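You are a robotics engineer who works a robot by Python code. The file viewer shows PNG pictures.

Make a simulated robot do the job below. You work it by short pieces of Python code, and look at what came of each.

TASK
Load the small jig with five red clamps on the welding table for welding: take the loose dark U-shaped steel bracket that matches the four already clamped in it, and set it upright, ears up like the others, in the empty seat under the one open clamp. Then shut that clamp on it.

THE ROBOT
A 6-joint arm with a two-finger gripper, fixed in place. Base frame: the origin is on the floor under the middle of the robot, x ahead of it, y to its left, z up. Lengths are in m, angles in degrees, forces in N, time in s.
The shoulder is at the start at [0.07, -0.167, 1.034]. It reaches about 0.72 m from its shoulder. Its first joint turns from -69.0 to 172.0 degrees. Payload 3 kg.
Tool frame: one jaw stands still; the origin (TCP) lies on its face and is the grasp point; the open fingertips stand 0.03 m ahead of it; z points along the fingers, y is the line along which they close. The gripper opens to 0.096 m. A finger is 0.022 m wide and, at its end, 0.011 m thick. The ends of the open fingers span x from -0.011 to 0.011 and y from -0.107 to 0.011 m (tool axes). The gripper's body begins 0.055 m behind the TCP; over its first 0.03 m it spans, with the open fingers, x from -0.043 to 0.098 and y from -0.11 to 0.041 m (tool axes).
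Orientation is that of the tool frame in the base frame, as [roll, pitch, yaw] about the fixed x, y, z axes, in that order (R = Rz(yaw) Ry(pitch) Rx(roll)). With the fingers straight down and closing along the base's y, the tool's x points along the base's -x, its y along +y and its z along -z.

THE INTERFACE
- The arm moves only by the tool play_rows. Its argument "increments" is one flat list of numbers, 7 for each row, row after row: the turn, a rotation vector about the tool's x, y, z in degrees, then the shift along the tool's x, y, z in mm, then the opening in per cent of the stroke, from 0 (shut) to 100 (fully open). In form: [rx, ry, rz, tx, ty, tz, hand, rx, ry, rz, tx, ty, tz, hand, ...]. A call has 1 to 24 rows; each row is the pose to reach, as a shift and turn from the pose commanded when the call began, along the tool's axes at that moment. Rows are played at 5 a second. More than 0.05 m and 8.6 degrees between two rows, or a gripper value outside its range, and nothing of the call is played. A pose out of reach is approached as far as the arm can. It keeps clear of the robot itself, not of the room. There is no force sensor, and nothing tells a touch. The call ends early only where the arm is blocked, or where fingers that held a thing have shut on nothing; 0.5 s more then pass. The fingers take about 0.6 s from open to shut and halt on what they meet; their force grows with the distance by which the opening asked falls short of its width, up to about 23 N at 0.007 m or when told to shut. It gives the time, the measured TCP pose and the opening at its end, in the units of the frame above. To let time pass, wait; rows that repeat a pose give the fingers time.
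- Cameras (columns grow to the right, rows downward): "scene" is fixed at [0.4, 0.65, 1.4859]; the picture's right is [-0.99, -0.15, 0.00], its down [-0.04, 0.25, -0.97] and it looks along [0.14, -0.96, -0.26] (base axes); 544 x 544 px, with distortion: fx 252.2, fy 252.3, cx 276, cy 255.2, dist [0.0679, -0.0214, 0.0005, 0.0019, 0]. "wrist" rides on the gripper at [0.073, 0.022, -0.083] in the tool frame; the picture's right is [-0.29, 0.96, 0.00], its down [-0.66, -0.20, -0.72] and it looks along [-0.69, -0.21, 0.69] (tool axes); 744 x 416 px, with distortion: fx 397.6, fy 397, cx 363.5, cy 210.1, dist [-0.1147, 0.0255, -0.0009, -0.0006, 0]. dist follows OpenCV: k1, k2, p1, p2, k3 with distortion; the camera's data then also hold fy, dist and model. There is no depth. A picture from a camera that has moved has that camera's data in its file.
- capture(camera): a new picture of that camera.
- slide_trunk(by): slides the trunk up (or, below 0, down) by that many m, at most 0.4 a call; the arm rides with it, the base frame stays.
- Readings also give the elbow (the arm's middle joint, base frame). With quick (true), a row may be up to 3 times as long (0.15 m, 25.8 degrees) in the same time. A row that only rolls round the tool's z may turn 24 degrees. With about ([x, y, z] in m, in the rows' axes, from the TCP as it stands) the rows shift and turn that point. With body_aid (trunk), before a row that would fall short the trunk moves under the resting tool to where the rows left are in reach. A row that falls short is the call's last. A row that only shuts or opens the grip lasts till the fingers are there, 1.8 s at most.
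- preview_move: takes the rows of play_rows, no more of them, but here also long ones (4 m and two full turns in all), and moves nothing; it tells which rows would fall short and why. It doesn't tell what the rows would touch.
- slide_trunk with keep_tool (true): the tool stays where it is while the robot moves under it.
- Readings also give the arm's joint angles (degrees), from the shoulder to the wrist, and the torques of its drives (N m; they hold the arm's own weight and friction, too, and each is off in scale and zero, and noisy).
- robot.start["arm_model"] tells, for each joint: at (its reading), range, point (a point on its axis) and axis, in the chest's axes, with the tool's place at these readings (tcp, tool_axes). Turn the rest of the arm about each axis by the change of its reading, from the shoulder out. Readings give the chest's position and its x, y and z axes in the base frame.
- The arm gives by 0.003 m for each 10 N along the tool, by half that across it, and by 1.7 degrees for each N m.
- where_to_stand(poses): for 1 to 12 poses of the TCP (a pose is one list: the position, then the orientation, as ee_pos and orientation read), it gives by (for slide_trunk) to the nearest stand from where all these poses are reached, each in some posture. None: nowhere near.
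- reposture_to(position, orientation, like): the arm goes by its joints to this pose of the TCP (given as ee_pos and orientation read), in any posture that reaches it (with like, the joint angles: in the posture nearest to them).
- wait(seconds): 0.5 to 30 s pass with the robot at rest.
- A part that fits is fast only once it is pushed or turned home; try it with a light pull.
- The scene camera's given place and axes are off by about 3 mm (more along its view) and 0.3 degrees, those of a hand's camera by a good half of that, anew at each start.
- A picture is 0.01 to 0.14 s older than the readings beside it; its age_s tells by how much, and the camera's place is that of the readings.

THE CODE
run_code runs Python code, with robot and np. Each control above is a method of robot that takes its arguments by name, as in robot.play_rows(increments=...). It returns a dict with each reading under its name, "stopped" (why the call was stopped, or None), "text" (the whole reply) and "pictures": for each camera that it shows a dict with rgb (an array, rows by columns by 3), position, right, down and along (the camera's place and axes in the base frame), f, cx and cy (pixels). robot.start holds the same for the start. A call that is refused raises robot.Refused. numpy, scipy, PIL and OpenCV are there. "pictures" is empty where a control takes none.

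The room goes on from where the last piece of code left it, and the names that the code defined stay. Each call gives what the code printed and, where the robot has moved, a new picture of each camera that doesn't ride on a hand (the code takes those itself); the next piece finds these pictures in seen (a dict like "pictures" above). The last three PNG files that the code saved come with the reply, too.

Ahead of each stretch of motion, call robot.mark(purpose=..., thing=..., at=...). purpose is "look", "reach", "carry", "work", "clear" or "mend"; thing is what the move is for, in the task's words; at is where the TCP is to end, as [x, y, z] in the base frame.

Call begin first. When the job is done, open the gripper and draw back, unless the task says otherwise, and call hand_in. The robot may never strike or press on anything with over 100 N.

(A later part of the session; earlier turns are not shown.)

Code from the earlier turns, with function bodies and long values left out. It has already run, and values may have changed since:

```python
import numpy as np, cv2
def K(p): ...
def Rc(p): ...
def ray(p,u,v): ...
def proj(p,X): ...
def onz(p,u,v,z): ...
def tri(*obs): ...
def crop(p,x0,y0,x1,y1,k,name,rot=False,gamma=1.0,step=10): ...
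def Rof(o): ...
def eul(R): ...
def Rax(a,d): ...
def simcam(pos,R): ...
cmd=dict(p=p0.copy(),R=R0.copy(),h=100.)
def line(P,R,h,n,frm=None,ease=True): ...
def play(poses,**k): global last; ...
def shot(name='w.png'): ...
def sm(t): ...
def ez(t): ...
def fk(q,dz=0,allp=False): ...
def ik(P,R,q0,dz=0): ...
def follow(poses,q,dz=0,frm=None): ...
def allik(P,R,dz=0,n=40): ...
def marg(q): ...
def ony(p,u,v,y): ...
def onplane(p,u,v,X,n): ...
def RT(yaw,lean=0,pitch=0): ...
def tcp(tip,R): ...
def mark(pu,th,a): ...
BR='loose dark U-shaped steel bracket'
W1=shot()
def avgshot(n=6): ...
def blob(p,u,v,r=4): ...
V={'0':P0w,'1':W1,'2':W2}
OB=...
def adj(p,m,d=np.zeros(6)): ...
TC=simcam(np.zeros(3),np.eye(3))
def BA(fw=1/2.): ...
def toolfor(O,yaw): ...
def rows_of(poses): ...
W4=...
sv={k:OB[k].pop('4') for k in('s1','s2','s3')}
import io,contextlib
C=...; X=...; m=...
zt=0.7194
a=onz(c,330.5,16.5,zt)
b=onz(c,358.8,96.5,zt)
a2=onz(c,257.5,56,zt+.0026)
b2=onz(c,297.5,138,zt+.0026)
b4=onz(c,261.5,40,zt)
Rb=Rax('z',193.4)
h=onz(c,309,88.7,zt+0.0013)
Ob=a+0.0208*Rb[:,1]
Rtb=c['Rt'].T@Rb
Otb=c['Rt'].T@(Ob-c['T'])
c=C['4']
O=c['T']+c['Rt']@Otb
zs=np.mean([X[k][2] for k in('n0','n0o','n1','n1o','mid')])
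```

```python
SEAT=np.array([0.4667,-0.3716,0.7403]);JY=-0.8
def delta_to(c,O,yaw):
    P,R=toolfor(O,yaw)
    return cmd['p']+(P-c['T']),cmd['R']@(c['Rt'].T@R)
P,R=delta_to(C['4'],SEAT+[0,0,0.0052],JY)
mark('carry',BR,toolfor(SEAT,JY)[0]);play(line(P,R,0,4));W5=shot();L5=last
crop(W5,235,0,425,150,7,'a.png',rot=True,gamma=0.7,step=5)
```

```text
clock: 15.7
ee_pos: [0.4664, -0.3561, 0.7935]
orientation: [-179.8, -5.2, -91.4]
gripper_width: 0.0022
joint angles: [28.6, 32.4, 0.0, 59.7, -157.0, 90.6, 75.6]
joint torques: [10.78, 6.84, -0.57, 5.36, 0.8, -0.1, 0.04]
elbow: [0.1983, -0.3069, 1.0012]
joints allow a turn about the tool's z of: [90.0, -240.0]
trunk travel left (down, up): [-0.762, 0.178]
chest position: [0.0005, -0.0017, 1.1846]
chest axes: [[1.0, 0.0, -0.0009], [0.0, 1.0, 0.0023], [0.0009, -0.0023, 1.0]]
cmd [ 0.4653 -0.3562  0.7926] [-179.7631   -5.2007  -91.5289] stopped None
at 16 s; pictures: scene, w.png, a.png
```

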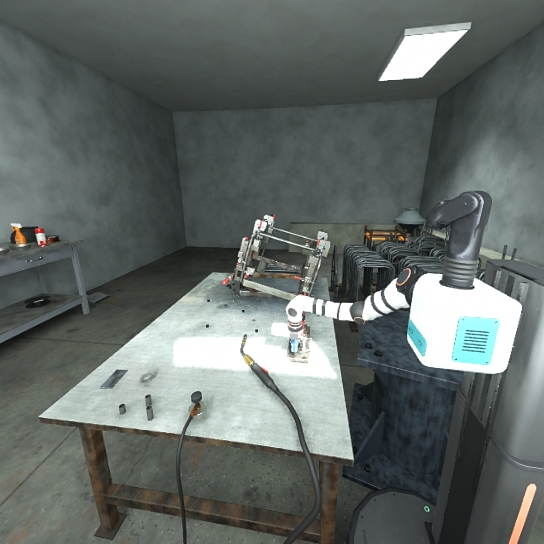

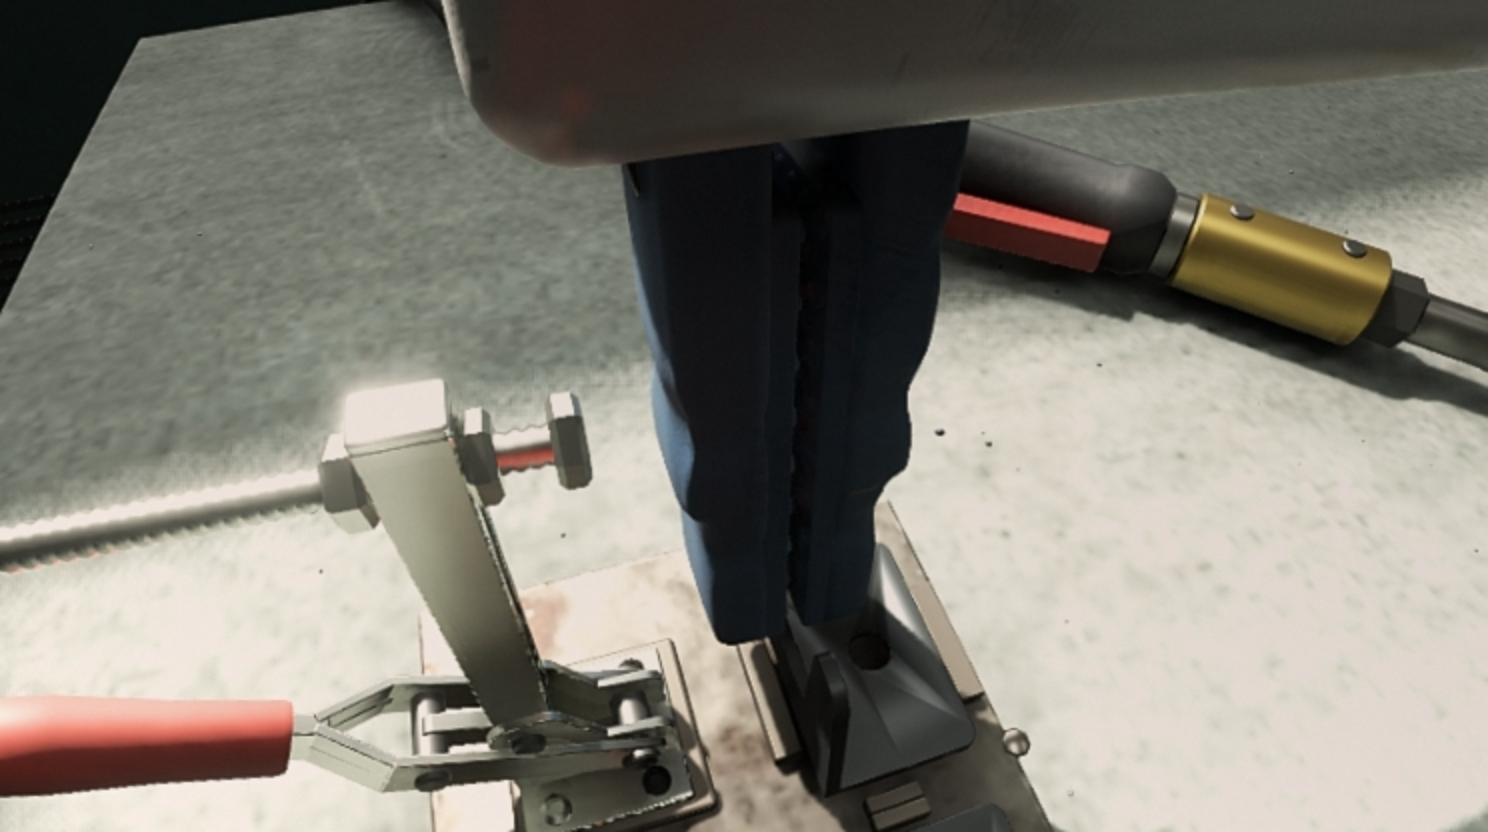

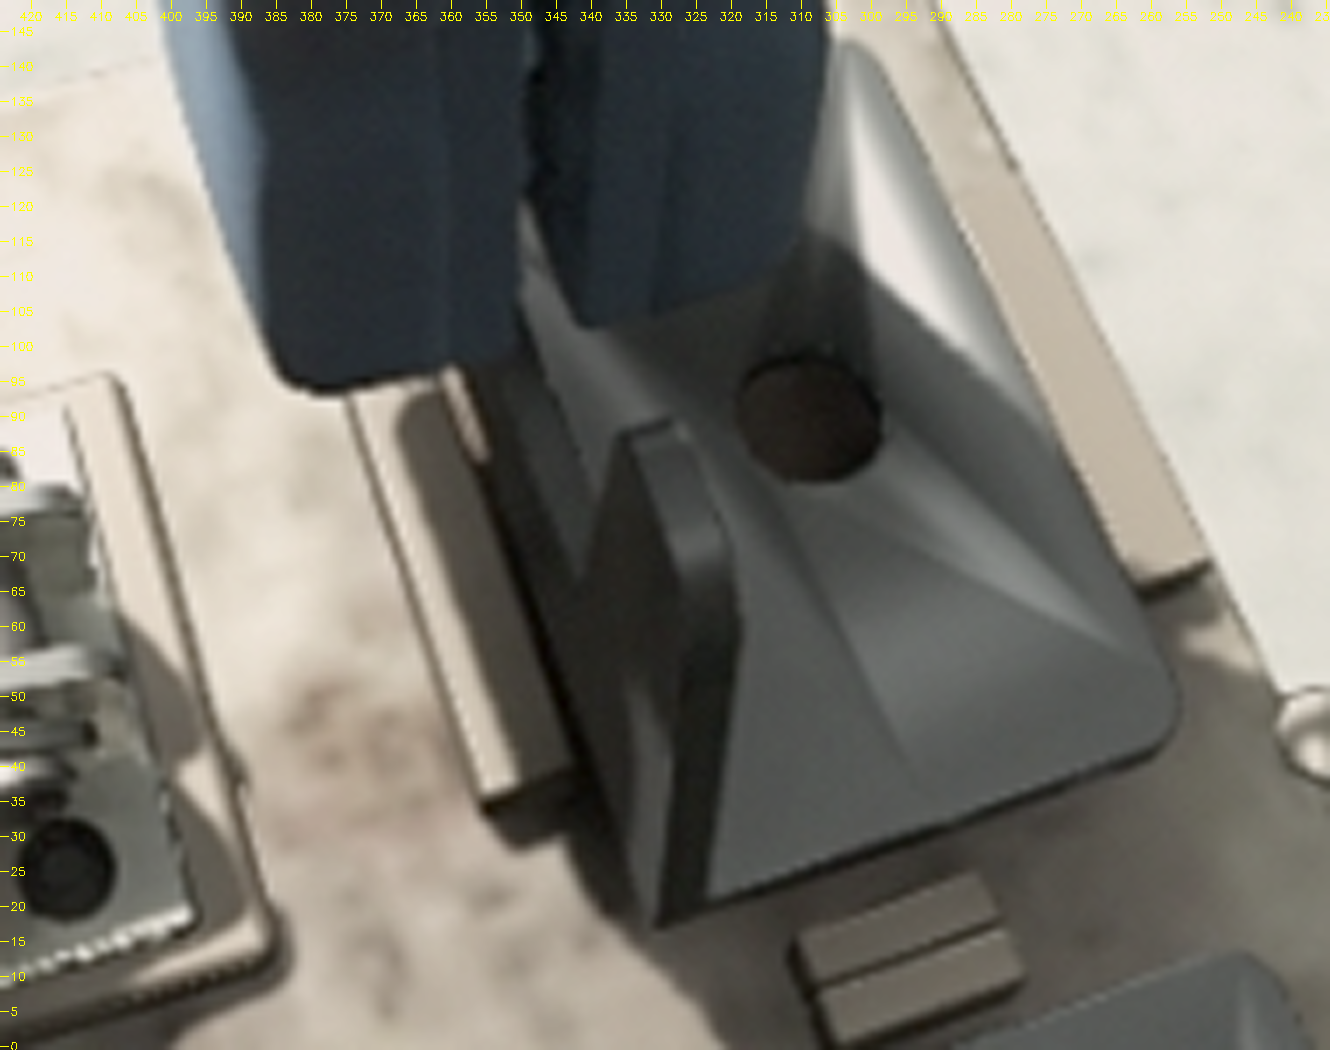

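```python
V['5']=W5
OB['n1']['5']=(342.3,40);OB['n1o']['5']=(355.7,35.3);OB['mid']['5']=(285.3,24.8);OB['ball']['5']=(235.3,44.3)
OB['s1']['5']=blob(W5,273.7,199.3);OB['s3']['5']=blob(W5,194,233.3,3)
OB['mid1']={'5':(311,14.8),'1':(561,232)}
OB['f1o']={'5':(251.8,70),'1':(598,222.5)}
OB['padtop']={'4':(524,176),'5':(462,209.5)}
OB['armc']={'4':(582,161),'5':(520.7,201.5)}
OB['scr3']={'4':(452.7,8.7),'5':(415.3,25.3)}
m,C,X=BA()
c=C['5'];O=c['T']+c['Rt']@Otb;Rn=c['Rt']@Rtb;print('bracket now',O,eul(Rn),c['T'])
zs=np.mean([X[k][2] for k in('n0','n0o','n1','n1o','mid')]);print(zs)
for nme,q in [('n1',(342.3,40)),('n0',(361.7,95.5)),('n1o',(355.7,35.3)),('n0o',(374.6,93)),('mid',(285.3,24.8)),('mid1',(311,14.8)),('f1o',(251.8,70)),('f0o',(280,126.5)),('nb',(288,0)),('nb',(252,13.3))]:
    x=onz(c,*q,zs);print(nme,x,Rn.T@(x-O)*1000)
```

```text
mount [-0.18  1.97  2.24 -0.01 -0.1   0.07] cost 40.37602346966706
0 [-0.12  0.16 -0.13  0.06  0.02  0.03]
1 [ 0.29 -0.62  0.18 -0.11  0.1  -0.01]
2 [-0.22  0.15 -0.45  0.1   0.02 -0.1 ]
3 [-0.04  0.27  0.3  -0.07 -0.06  0.02]
4 [ 0.05  0.82  0.06  0.1   0.02 -0.07]
5 [ 0.04 -0.9   0.02 -0.06 -0.06  0.04]
screw2 [ 0.4238 -0.36    0.7458] {'0': [0.1, 0.6], '1': [-0.4, -0.1], '2': [0.2, -0.1]}
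screw [ 0.4408 -0.3615  0.745 ] {'0': [0.0, -0.0], '1': [0.0, 0.0]}
cn [ 0.4029 -0.3348  0.7388] {'0': [-0.1, -0.7], '1': [2.2, 1.1], '2': [-0.7, -0.6]}
cf [ 0.5022 -0.3364  0.7393] {'1': [-0.2, -0.2], '2': [0.2, 0.2]}
foot [ 0.403  -0.335   0.7196] {'0': [0.1, -0.7], '1': [0.1, -0.2], '2': [0.1, 0.4]}
nut [ 0.6873 -0.552   0.7254] {'0': [-0.1, 0.2], '1': [-0.0, -0.3], '2': [0.0, 0.1]}
s1 [ 0.5338 -0.3092  0.7196] {'1': [0.0, -0.0], '2': [-0.3, 0.2], '3': [0.2, -0.2], '5': [0.0, -0.0]}
s2 [ 0.5429 -0.3151  0.7215] {'1': [-0.3, -0.1], '2': [0.7, -0.7], '3': [-0.3, 0.8]}
hole [ 0.4325 -0.1862  0.7206] {'0': [-0.2, 0.2], '2': [0.1, 0.2], '3': [-0.2, -0.2]}
ff [ 0.4973 -0.3595  0.7448] {'1': [0.3, 0.3], '2': [-0.2, -0.3]}
fence [ 0.4627 -0.3595  0.7435] {'0': [-0.2, 0.5], '1': [-0.1, -0.2]}
hend [ 0.3674 -0.3691  0.7902] {'0': [-0.0, 0.0], '1': [-0.0, -0.0]}
h2top [ 0.4366 -0.4197  0.8328] {'0': [0.0, -0.2], '1': [0.1, 0.1]}
spindle [ 0.3898 -0.369   0.8251] {'0': [0.0, -0.2], '1': [0.0, 0.1]}
ear [ 0.4446 -0.1733  0.7496] {'0': [0.2, -0.1], '2': [0.0, 0.1]}
s3 [ 0.5926 -0.2995  0.7195] {'2': [-0.3, 0.1], '3': [0.2, -0.2], '1': [-0.1, 0.1], '4': [-0.0, 0.0], '5': [-0.1, 0.1]}
s4 [ 0.4141 -0.1761  0.7213] {'2': [-0.1, -0.1], '3': [0.1, 0.1]}
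n0 [ 0.4655 -0.3594  0.7435] {'1': [-0.0, 0.0], '4': [-0.0, 0.0]}
n0o [ 0.4609 -0.3593  0.7433] {'1': [0.2, -0.0], '4': [0.1, -0.1]}
n1 [ 0.4651 -0.3828  0.7443] {'1': [-0.4, 0.1], '4': [-0.1, 0.2], '5': [-0.1, -0.1]}
n1o [ 0.4604 -0.3827  0.7439] {'1': [-0.2, -0.0], '4': [0.2, -0.0], '5': [-0.3, 0.1]}
mid [ 0.4814 -0.3935  0.7441] {'1': [-0.3, 0.0], '4': [0.0, 0.1], '5': [-0.1, -0.1]}
ball [ 0.5025 -0.3924  0.7398] {'1': [0.4, 0.1], '4': [-0.1, -0.1], '0': [0.3, 0.1], '5': [0.2, -0.1]}
mid1 [ 0.4721 -0.3936  0.7435] {'5': [0.1, -0.1], '1': [0.3, -0.0]}
f1o [ 0.4994 -0.3832  0.7446] {'5': [0.0, -0.0], '1': [0.0, 0.0]}
padtop [ 0.44   -0.3684  0.8239] {'4': [-0.5, -1.7], '5': [0.5, 1.4]}
armc [ 0.4302 -0.3723  0.8287] {'4': [0.4, 0.8], '5': [-0.3, -0.7]}
scr3 [ 0.4405 -0.3804  0.7454] {'4': [0.1, 0.2], '5': [-0.1, -0.2]}
bracket now [ 0.466  -0.3706  0.7458] [-0.2471 -0.0522 -0.6357] [ 0.466  -0.3564  0.7925]
0.7438263565341596
n1 [ 0.4652 -0.3826  0.7438] [ -0.7372 -11.995   -1.9871]
n0 [ 0.4655 -0.3613  0.7438] [-0.695   9.3042 -1.8966]
n1o [ 0.4603 -0.3827  0.7438] [ -5.5634 -12.1365  -1.9832]
n0o [ 0.4606 -0.3608  0.7438] [-5.5179  9.7382 -1.8903]
mid [ 0.4815 -0.3934  0.7438] [ 15.6608 -22.6383  -2.0478]
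mid1 [ 0.472  -0.3936  0.7438] [  6.2495 -22.9359  -2.0402]
f1o [ 0.4997 -0.383   0.7438] [ 33.8214 -11.995   -2.0196]
f0o [ 0.5001 -0.3588  0.7438] [33.9639 12.1953 -1.9169]
nb [ 0.4773 -0.4003  0.7438] [ 11.5667 -29.5845  -2.0734]
nb [ 0.4904 -0.4005  0.7438] [ 24.6486 -29.6185  -2.0859]
at 16 s; pictures: none, as the robot has not moved
```

```python
P=cmd['p']+[0.0003,-0.0002,-0.0063]
mark('carry',BR,P);play(line(P,cmd['R'],0,3));W6=shot();L6=last
crop(W6,235,0,425,150,7,'a.png',rot=True,gamma=0.7,step=5)
```

```text
clock: 16.5
ee_pos: [0.4658, -0.357, 0.7867]
orientation: [-179.8, -5.2, -91.4]
gripper_width: 0.0022
joint angles: [28.6, 32.1, 0.0, 58.3, -157.3, 89.3, 75.1]
joint torques: [10.39, 5.84, -0.49, 4.83, 0.64, -0.24, 0.0]
elbow: [0.1999, -0.3079, 1.0027]
joints allow a turn about the tool's z of: [90.0, -240.0]
trunk travel left (down, up): [-0.762, 0.178]
chest position: [0.0004, -0.0017, 1.1846]
chest axes: [[1.0, 0.0, -0.0008], [0.0, 1.0, 0.0023], [0.0008, -0.0023, 1.0]]
cmd [ 0.4656 -0.3564  0.7863] [-179.7631   -5.2007  -91.5289] stopped None
at 17 s; pictures: scene, w.png, a.png
```

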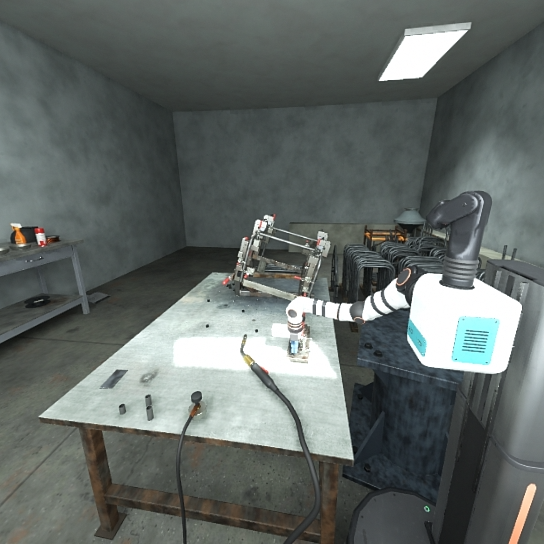

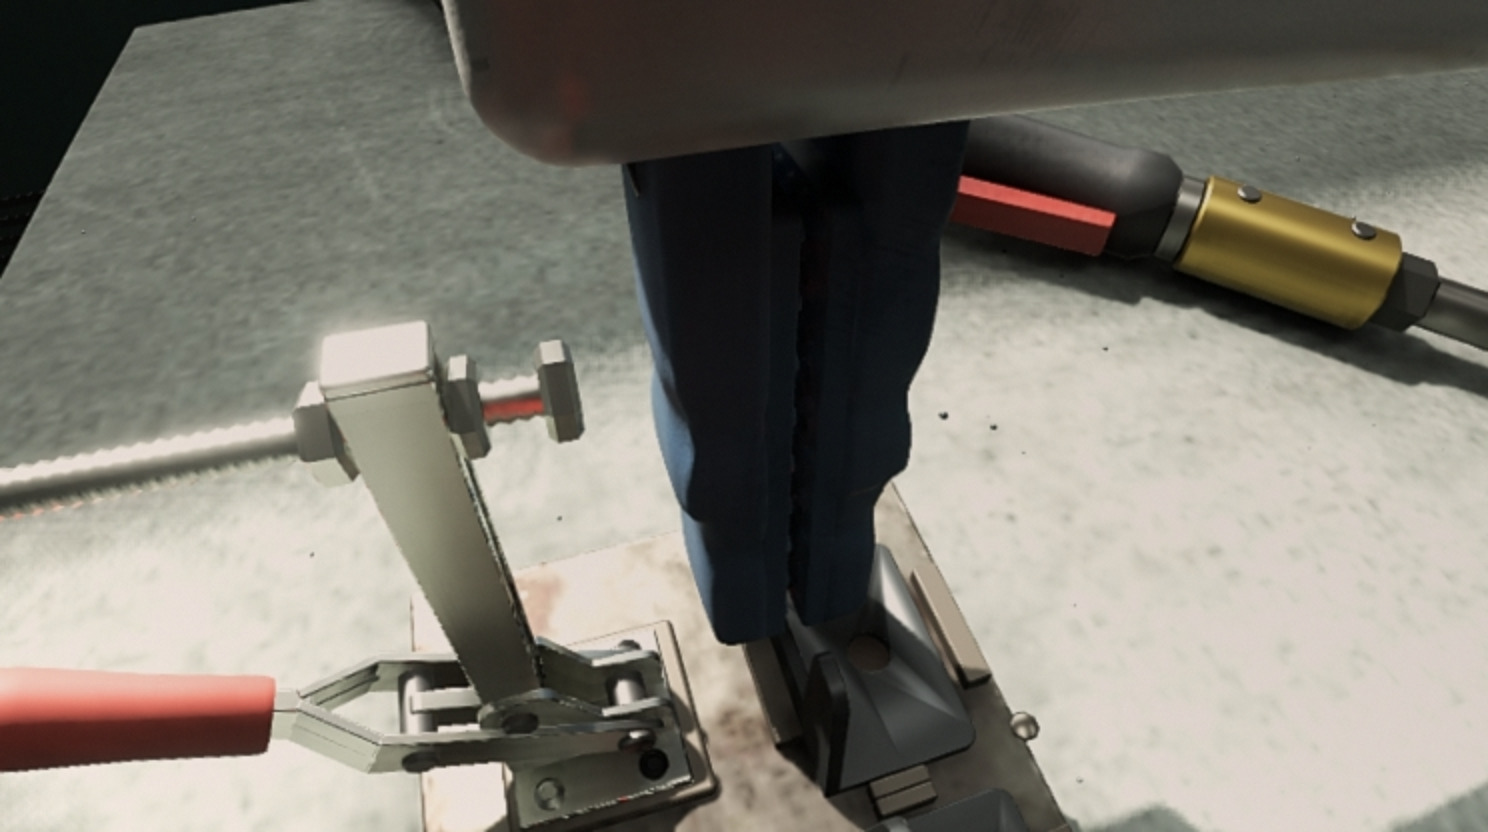

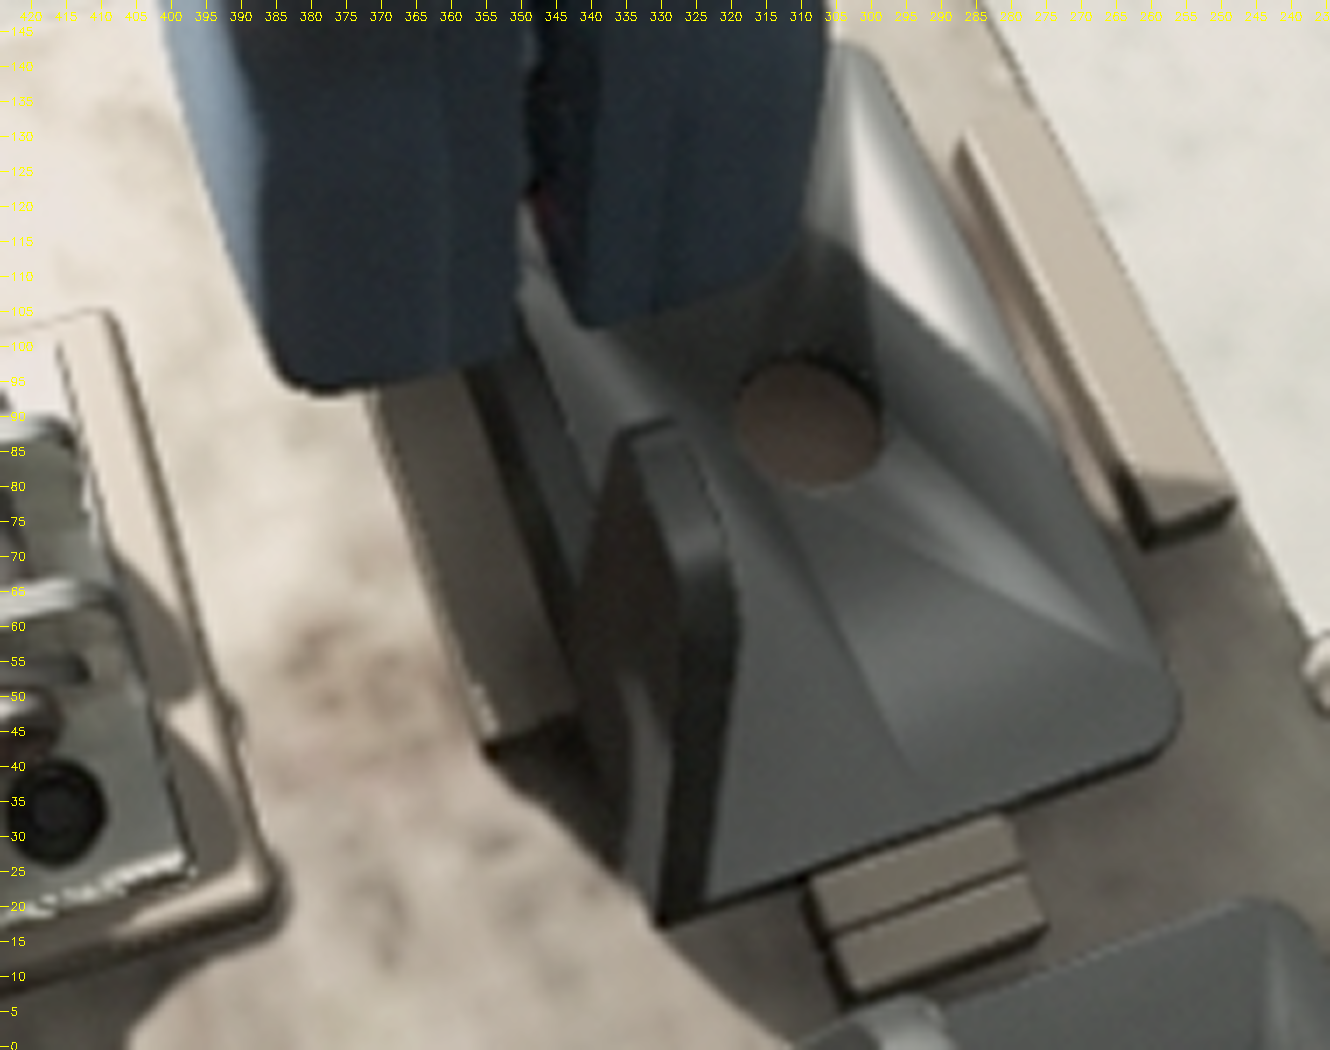

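```python
Pa=cmd['p'].copy();R=cmd['R']
path=[(Pa,R,14),(Pa+[-0.0012,0,0.003],R,14),(Pa+[-0.002,0.001,0.011],R,14),(Pa+[-0.002,0.003,0.021],R,14),(Pa+[-0.002,0.007,0.029],R,14)]
mark('clear',BR,path[-1][0]);play(path);W7=shot();L7=last
crop(W7,235,0,425,150,7,'a.png',rot=True,gamma=0.7,step=5)
crop(W1,500,290,580,400,10,'b.png',rot=True,step=5)
```

```text
clock: 18.3
ee_pos: [0.463, -0.3511, 0.815]
orientation: [-179.7, -5.2, -91.4]
gripper_width: 0.0127
joint angles: [27.8, 33.6, 0.0, 65.6, -155.6, 95.4, 77.5]
joint torques: [10.66, 6.74, -0.51, 5.05, 0.8, -0.13, 0.05]
elbow: [0.195, -0.3134, 1.0054]
joints allow a turn about the tool's z of: [90.0, -250.0]
trunk travel left (down, up): [-0.762, 0.178]
chest position: [0.0005, -0.0017, 1.1846]
chest axes: [[1.0, 0.0, -0.0009], [0.0, 1.0, 0.0023], [0.0009, -0.0023, 1.0]]
cmd [ 0.4636 -0.3494  0.8153] [-179.7631   -5.2007  -91.5289] stopped None
at 18 s; pictures: scene, w.png, a.png, b.png
```

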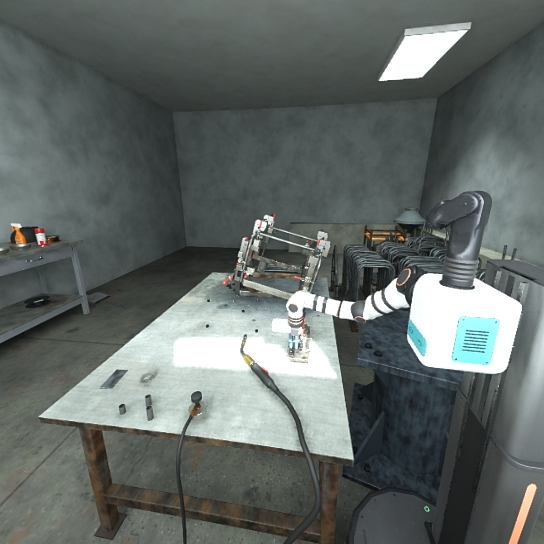

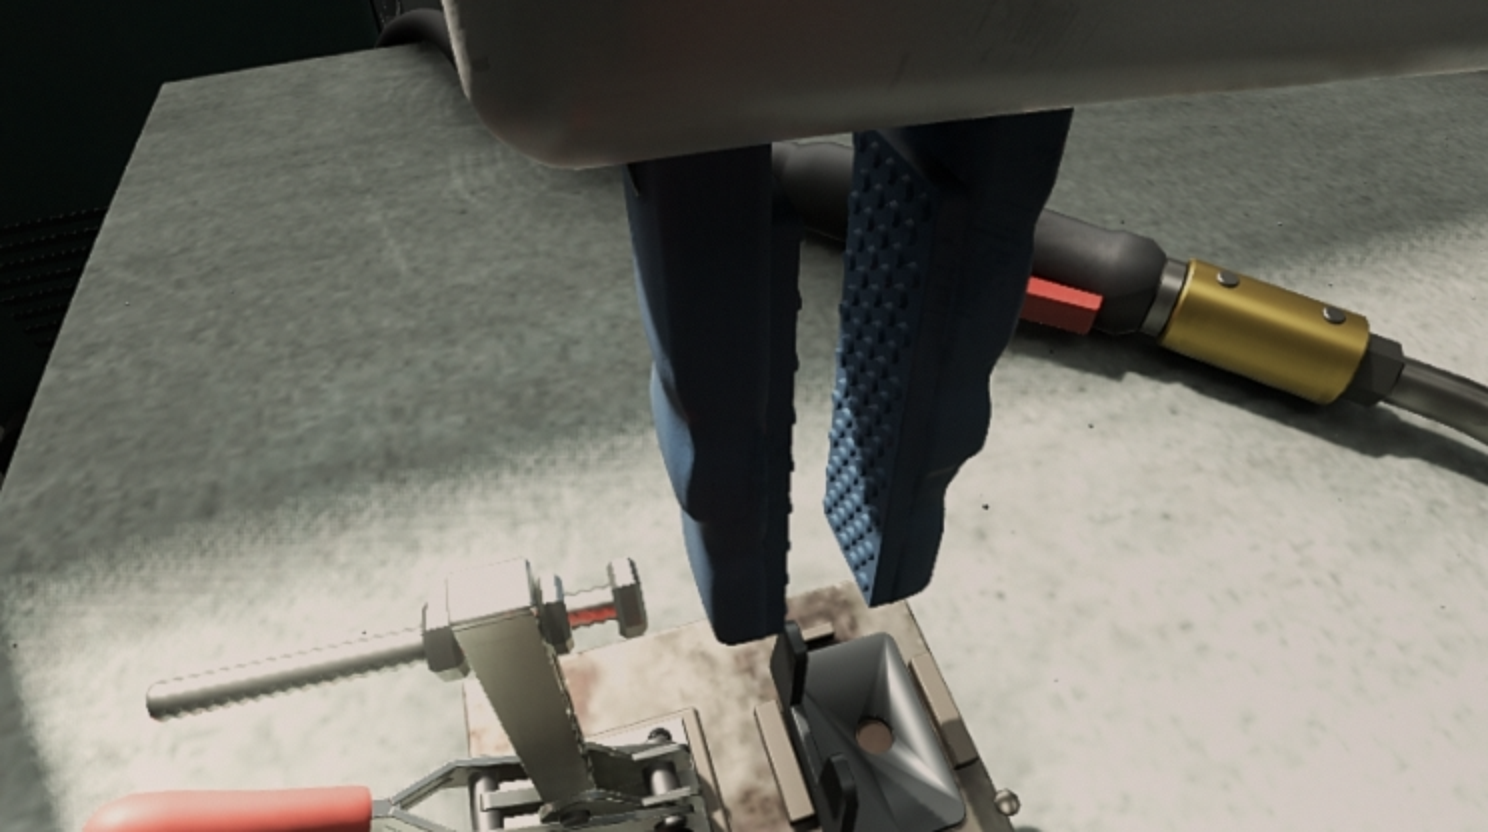

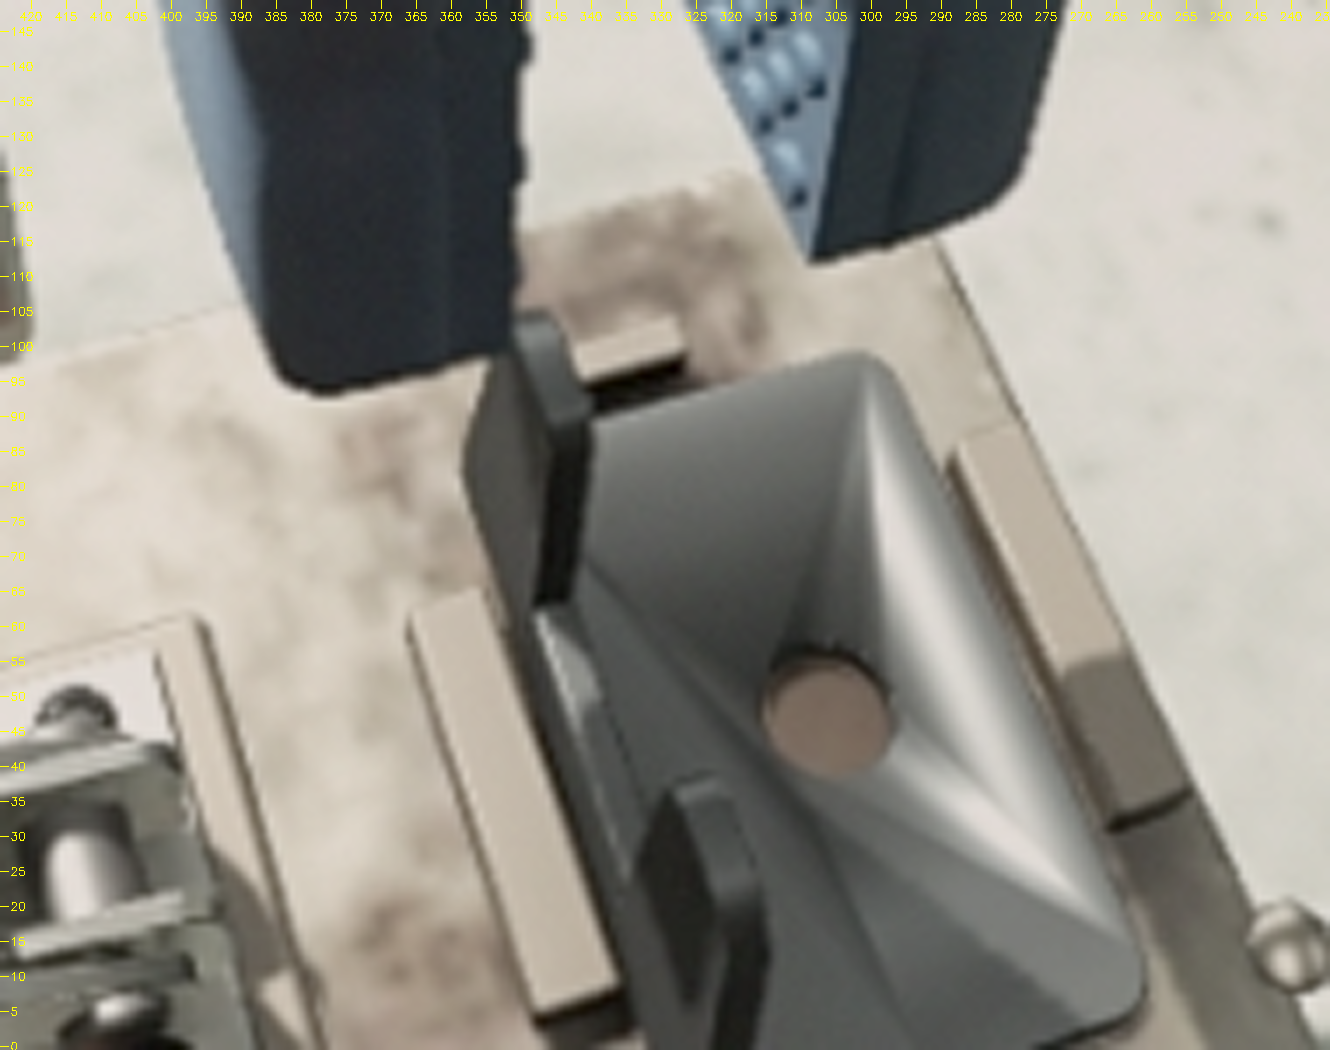

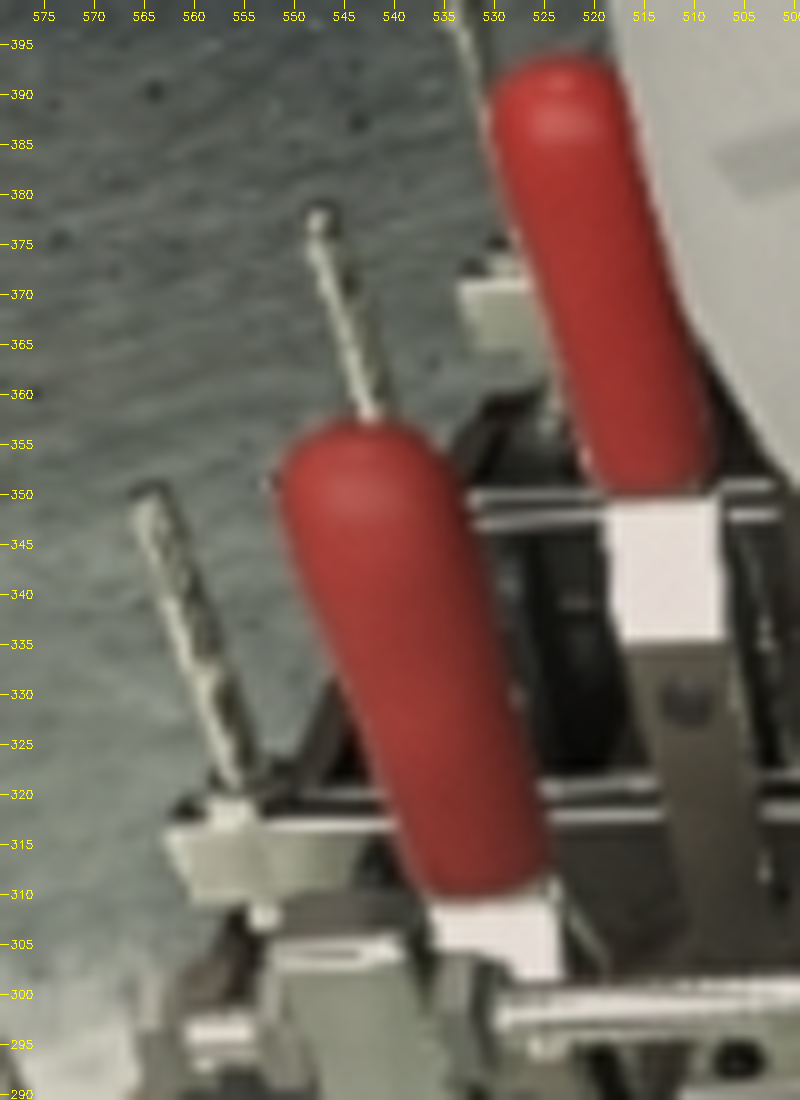

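```python
V['7']=W7
OB['n1']['7']=(336,8.5);OB['n1o']['7']=(348.3,4.5);OB['n0']['7']=(355.3,65.3);OB['n0o']['7']=(366,62);OB['ball']['7']=(240.3,14.5);OB['f1o']['7']=(254.3,37.3)
OB['s3']['7']=blob(W7,198.3,202.8,3)
OB['pivL']={'7':(413.5,47),'1':(532.5,212),'5':(428.3,82)}
OB['armc']['7']=(478.5,113.5)
with contextlib.redirect_stdout(io.StringIO()): m,C,X=BA()
for k in('pivL','armc','n0','n1','hend','h2top','scr3','screw'):print(k,X[k])
c=C['1']
for q in [(443.5,259.5),(434,259),(443,269),(478,242)]:print('open',q,ony(c,*q,-0.3700))
for q in [(542.5,349.5),(551.5,350),(533.3,349),(543,357.3),(531,313)]:print('shut',q,ony(c,*q,-0.4212))
print(ony(c,523.5,388,-0.4715))
print('y of handle',onz(C['5'],598,46.5,0.773),onz(C['5'],735,43,0.790),onz(C['7'],558.5,8,0.773),onz(C['4'],634.5,29,0.773))
tc=adj(TC,m)
print('moving finger back (opening 2.2mm)')
for q in [(312,111),(306,140),(305,160),(290,181),(289,215),(275,255)]:print(onplane(tc,*q,[0.008,0,0],np.array([1.,0,0])))
print(C['7']['T'],cmd['p'],eul(C['7']['Rt']))
```

```text
pivL [ 0.4405 -0.3622  0.7514]
armc [ 0.4296 -0.3713  0.8283]
n0 [ 0.4654 -0.359   0.7434]
n1 [ 0.4649 -0.3826  0.7441]
hend [ 0.3674 -0.369   0.79  ]
h2top [ 0.4367 -0.4196  0.8326]
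scr3 [ 0.4402 -0.38    0.7447]
screw [ 0.4409 -0.3614  0.7446]
open (443.5, 259.5) [ 0.368  -0.37    0.7886]
open (434, 259) [ 0.3615 -0.37    0.7878]
open (443, 269) [ 0.3667 -0.37    0.7971]
open (478, 242) [ 0.3948 -0.37    0.773 ]
shut (542.5, 349.5) [ 0.4372 -0.4212  0.832 ]
shut (551.5, 350) [ 0.4435 -0.4212  0.8327]
shut (533.3, 349) [ 0.4307 -0.4212  0.8313]
shut (543, 357.3) [ 0.4359 -0.4212  0.838 ]
shut (531, 313) [ 0.437  -0.4212  0.8011]
[ 0.4331 -0.4715  0.8379]
y of handle [ 0.3935 -0.3692  0.773 ] [ 0.3684 -0.3696  0.79  ] [ 0.3937 -0.3688  0.773 ] [ 0.3928 -0.369   0.773 ]
moving finger back (opening 2.2mm)
[ 0.008  -0.0146  0.0344]
[ 0.008  -0.0149  0.0181]
[ 0.008  -0.0141  0.008 ]
[ 0.008  -0.0177  0.0001]
[ 0.008  -0.0161 -0.0133]
[ 0.008  -0.0179 -0.0256]
[ 0.4635 -0.3507  0.8157] [ 0.4636 -0.3494  0.8153] [-179.8539   -5.1702  -91.4265]
at 18 s; pictures: none, as the robot has not moved
```

```python
from scipy.interpolate import CubicSpline
def spl(pts,n):
    pts=np.array(pts);d=np.r_[0,np.cumsum(np.linalg.norm(np.diff(pts,axis=0),axis=1))];cs=CubicSpline(d/d[-1],pts,bc_type='natural')
    return [cs(ez(i/n)) for i in range(1,n+1)]
off=cmd['p']-C['7']['T'];off=np.array([0,0.0007,0]);R=cmd['R']
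t0=cmd['p']-off+0.03*R[:,2]
tips=spl([t0,(0.455,-0.338,0.789),(0.42,-0.331,0.789),(0.37,-0.335,0.783),(0.345,-0.351,0.776),(0.343,-0.3697,0.773)],11)
path=[(tcp(t,R)+off,R,14 if i<3 else 0) for i,t in enumerate(tips)]
print(np.array(tips))
PIV=np.array([0.4405,0.750]);RH=0.0823
def push_tip(ang,extra=0):
    a=np.radians(ang);cx=PIV[0]-RH*np.cos(a);cz=PIV[1]+RH*np.sin(a)
    return np.array([cx-0.0179+extra,-0.3700-(cx-0.368)*0.015,cz-0.016+0.006*(ang-28)/60])
arc=[(tcp(push_tip(a),R)+off,R,0) for a in np.linspace(28,89,10)]
pv=robot.preview_move(increments=rows_of(path+arc));print(pv['text'])
CL='the one open red clamp'
if 'every row' in pv['text']:
    mark('reach',CL,path[-1][0]);play(path);W8=shot();L8=last
    crop(robot.capture(camera='scene')['pictures']['scene'],270,290,350,370,12,'c.png')
```

```text
[[ 0.4599 -0.3448  0.7874]
 [ 0.4528 -0.3363  0.7894]
 [ 0.4399 -0.3318  0.7899]
 [ 0.4226 -0.331   0.7892]
 [ 0.4049 -0.331   0.7879]
 [ 0.388  -0.3318  0.7861]
 [ 0.3714 -0.3346  0.7833]
 [ 0.3557 -0.3406  0.7796]
 [ 0.3457 -0.3497  0.7763]
 [ 0.3429 -0.3606  0.7742]
 [ 0.343  -0.3697  0.773 ]]
every row is in reach
clock: 21.1
ee_pos: [0.3437, -0.366, 0.8038]
orientation: [-179.7, -5.3, -91.2]
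gripper_width: 0.0
joint angles: [-5.0, 55.9, 0.0, 90.9, -129.6, 85.3, 92.5]
joint torques: [6.51, 8.54, -0.5, 3.11, 0.6, -0.22, -0.02]
elbow: [0.0838, -0.3821, 1.0368]
joints allow a turn about the tool's z of: [80.0, -260.0]
trunk travel left (down, up): [-0.762, 0.178]
chest position: [-0.0003, -0.0026, 1.1837]
chest axes: [[1.0, 0.0, -0.0001], [0.0, 1.0, 0.0024], [0.0001, -0.0024, 1.0]]
cmd [ 0.3429 -0.3663  0.8029] [-179.7631   -5.2007  -91.5289] stopped None
at 21 s; pictures: scene, w.png, c.png
```

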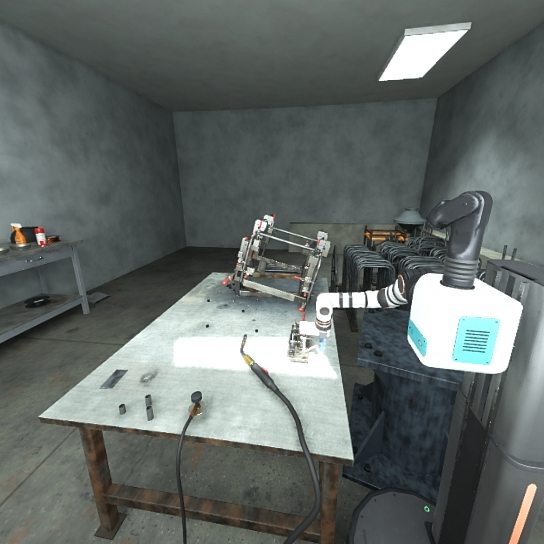

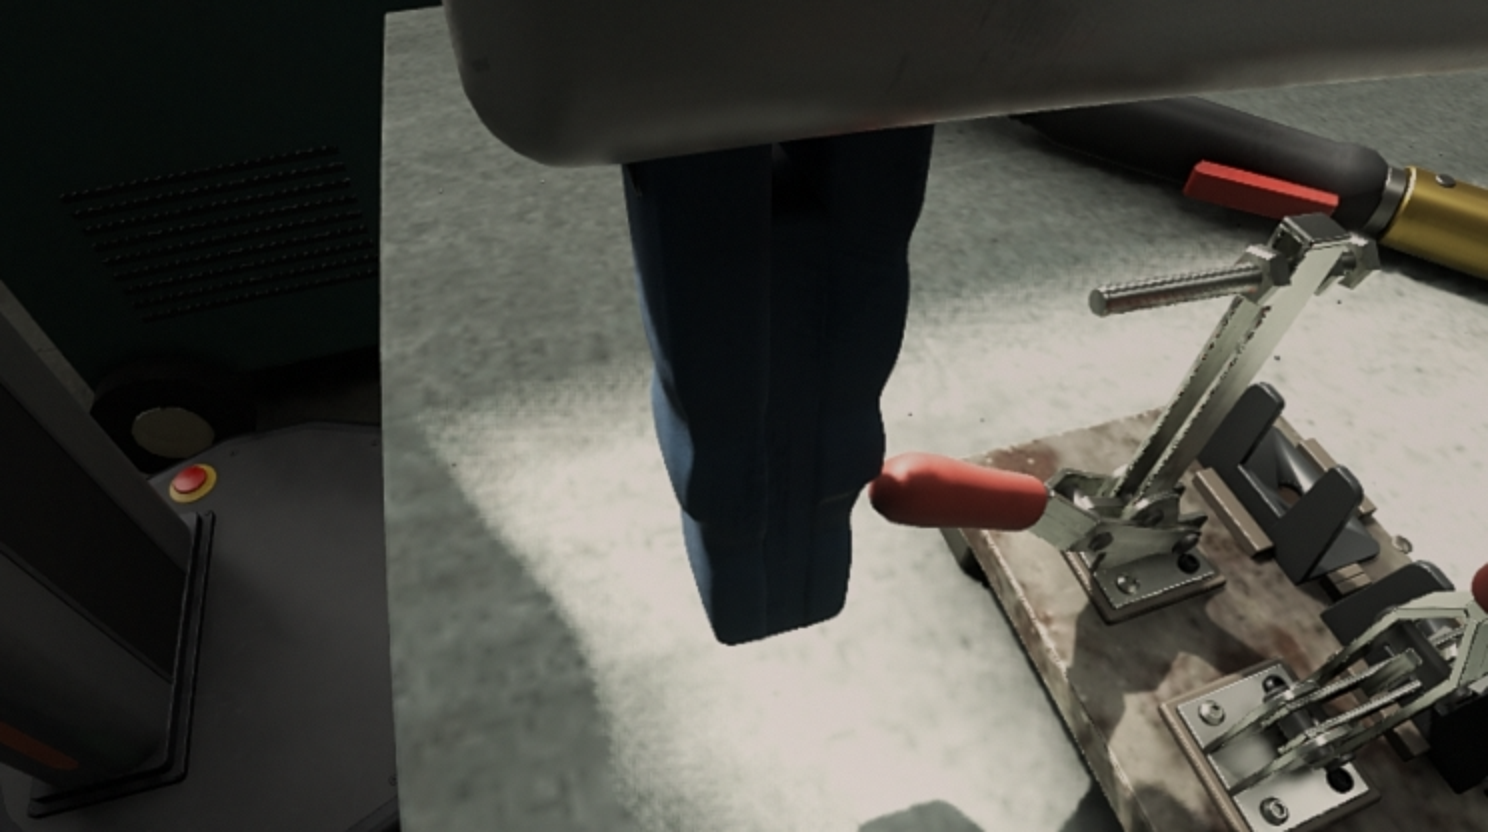

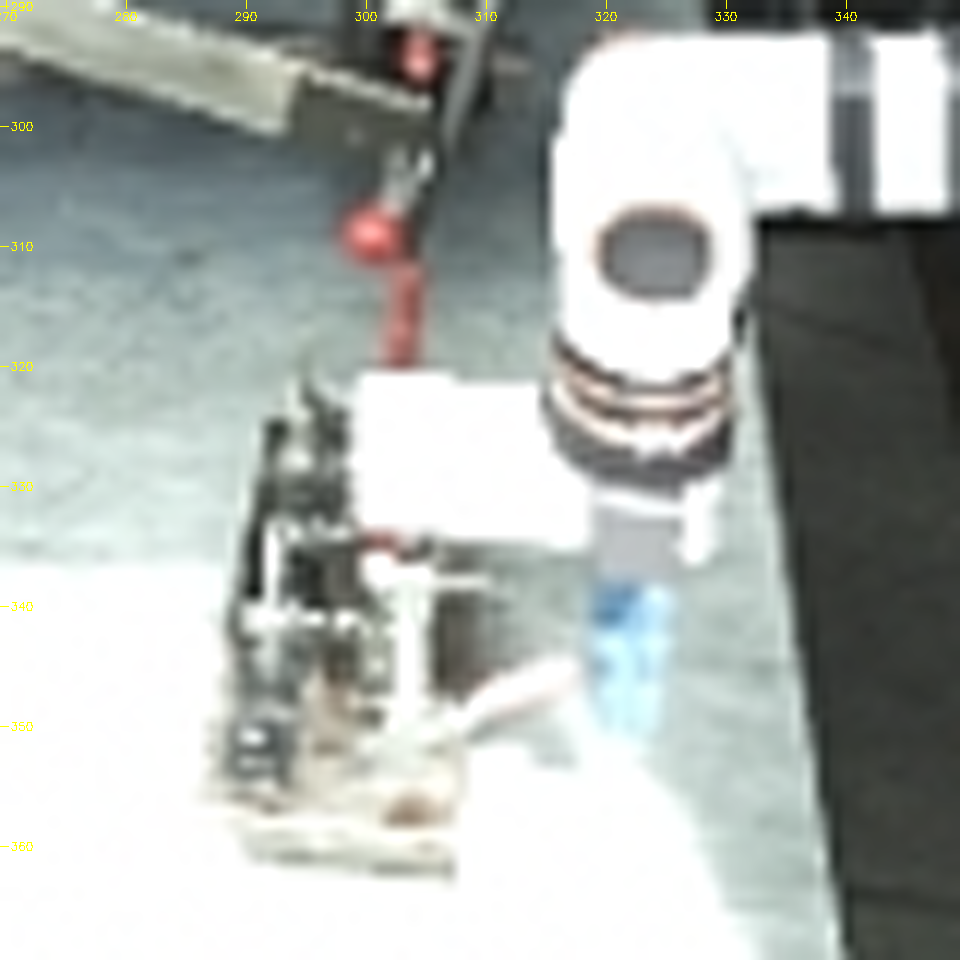

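```python
c=adj(W8,m);pp=proj(c,[0.3678,-0.3698,0.789])[0];print(pp)
if np.linalg.norm(pp-[289,171])<10:
    angs=[28,31,35.5,40.5,46,51.5,57,62.5,67.5,72,75.5,78]
    arc=[(tcp(push_tip(a),R)+off,R,0) for a in angs]
    mark('work',CL,tcp(push_tip(88),R));play(arc);W9=shot();L9=last
    crop(robot.capture(camera='scene')['pictures']['scene'],270,290,350,370,12,'c.png')
```

```text
[288.6295 174.6329]
clock: 24.0
ee_pos: [0.4061, -0.3678, 0.8487]
orientation: [-179.8, -5.2, -91.5]
gripper_width: 0.0
joint angles: [14.6, 47.5, 0.0, 82.8, -139.0, 99.1, 85.1]
joint torques: [8.57, 8.73, -0.56, 4.33, 0.74, -0.14, 0.05]
elbow: [0.143, -0.3591, 1.0181]
joints allow a turn about the tool's z of: [80.0, -250.0]
trunk travel left (down, up): [-0.762, 0.178]
chest position: [0.0001, -0.0027, 1.1837]
chest axes: [[1.0, 0.0, -0.0004], [0.0, 1.0, 0.0024], [0.0004, -0.0024, 1.0]]
cmd [ 0.4054 -0.3674  0.8494] [-179.7631   -5.2007  -91.5289] stopped None
at 24 s; pictures: scene, w.png, c.png
```

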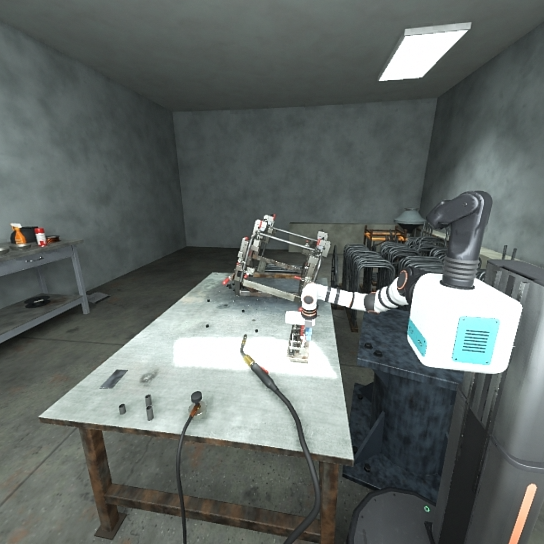

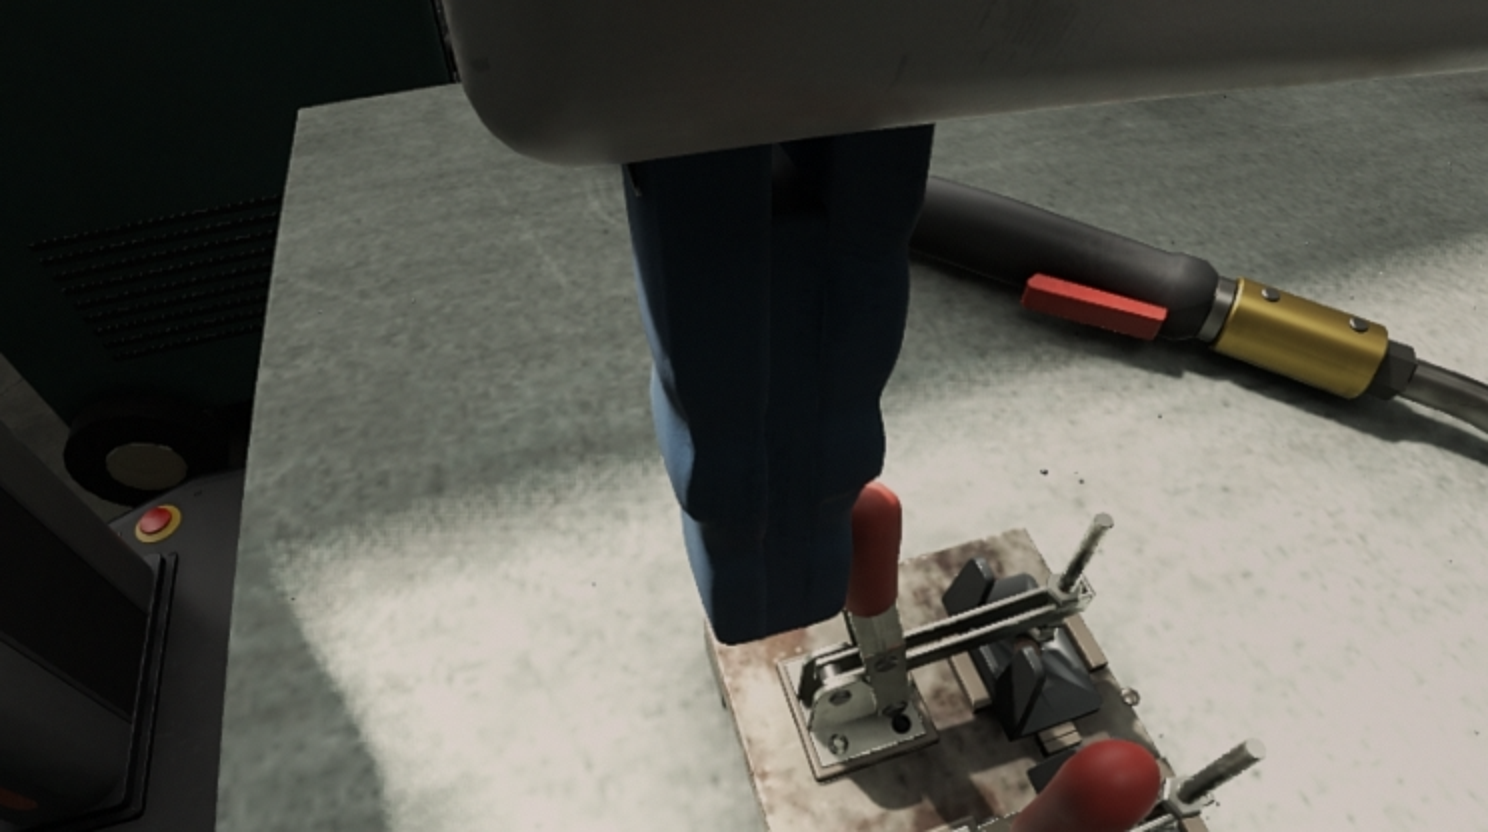

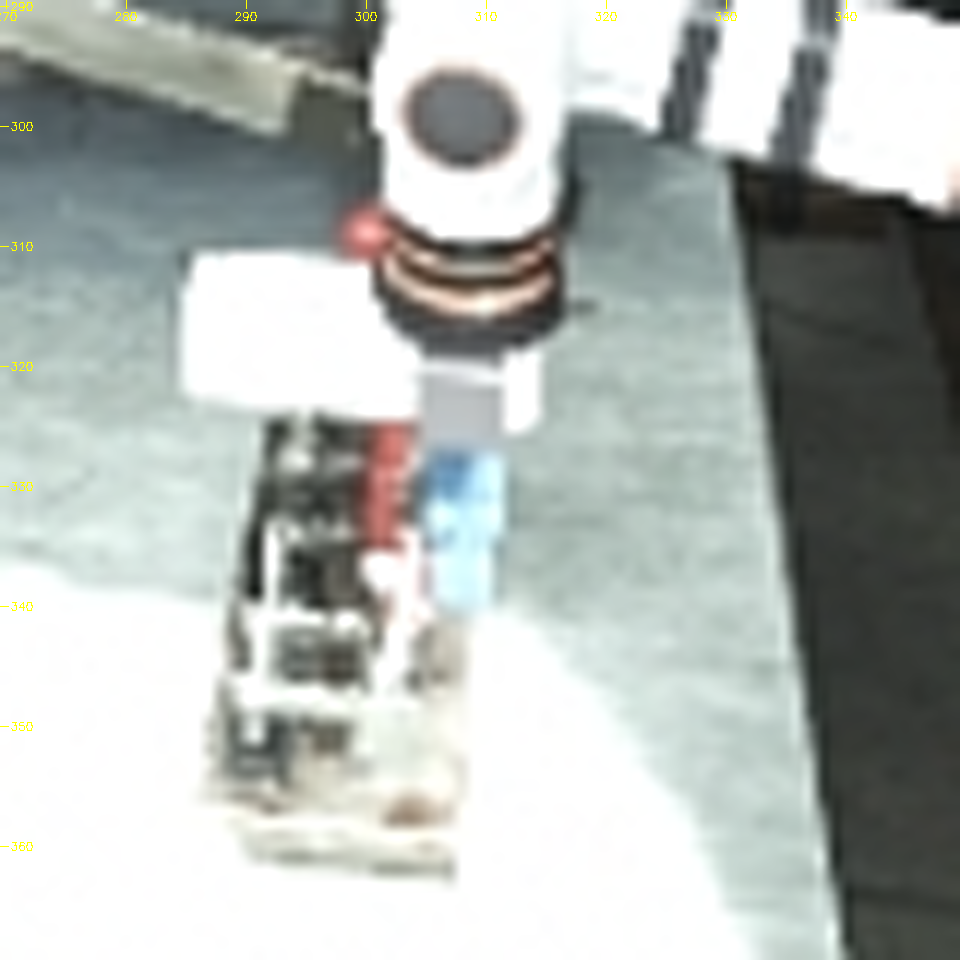

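```python
c=adj(W9,m)
print('handle front',ony(c,292.8,160,-0.3705),'neighbour',ony(c,184,25,-0.421),ony(c,163,27,-0.421))
arc=[(tcp(push_tip(a),R)+off,R,0) for a in (80.5,83,85.2,87,88)]
mark('work',CL,tcp(push_tip(88),R));play(arc);W10=shot();L10=last
crop(W10,120,0,400,200,5,'a.png',rot=True,gamma=0.7)
crop(robot.capture(camera='scene')['pictures']['scene'],270,290,350,370,12,'c.png')
```

```text
handle front [ 0.4293 -0.3705  0.8299] neighbour [ 0.4335 -0.421   0.8403] [ 0.4475 -0.421   0.8257]
clock: 25.3
ee_pos: [0.4188, -0.3669, 0.8533]
orientation: [-179.8, -5.2, -91.5]
gripper_width: 0.0
joint angles: [18.4, 45.1, 0.0, 79.9, -142.1, 100.4, 83.1]
joint torques: [9.11, 7.6, -0.52, 4.38, 0.68, -0.18, 0.02]
elbow: [0.1524, -0.3523, 1.0176]
joints allow a turn about the tool's z of: [90.0, -250.0]
trunk travel left (down, up): [-0.762, 0.178]
chest position: [0.0013, -0.0026, 1.1837]
chest axes: [[1.0, 0.0, -0.0006], [0.0, 1.0, 0.0024], [0.0006, -0.0024, 1.0]]
cmd [ 0.4197 -0.3676  0.8521] [-179.7631   -5.2007  -91.5289] stopped None
at 25 s; pictures: scene, w.png, a.png, c.png
```

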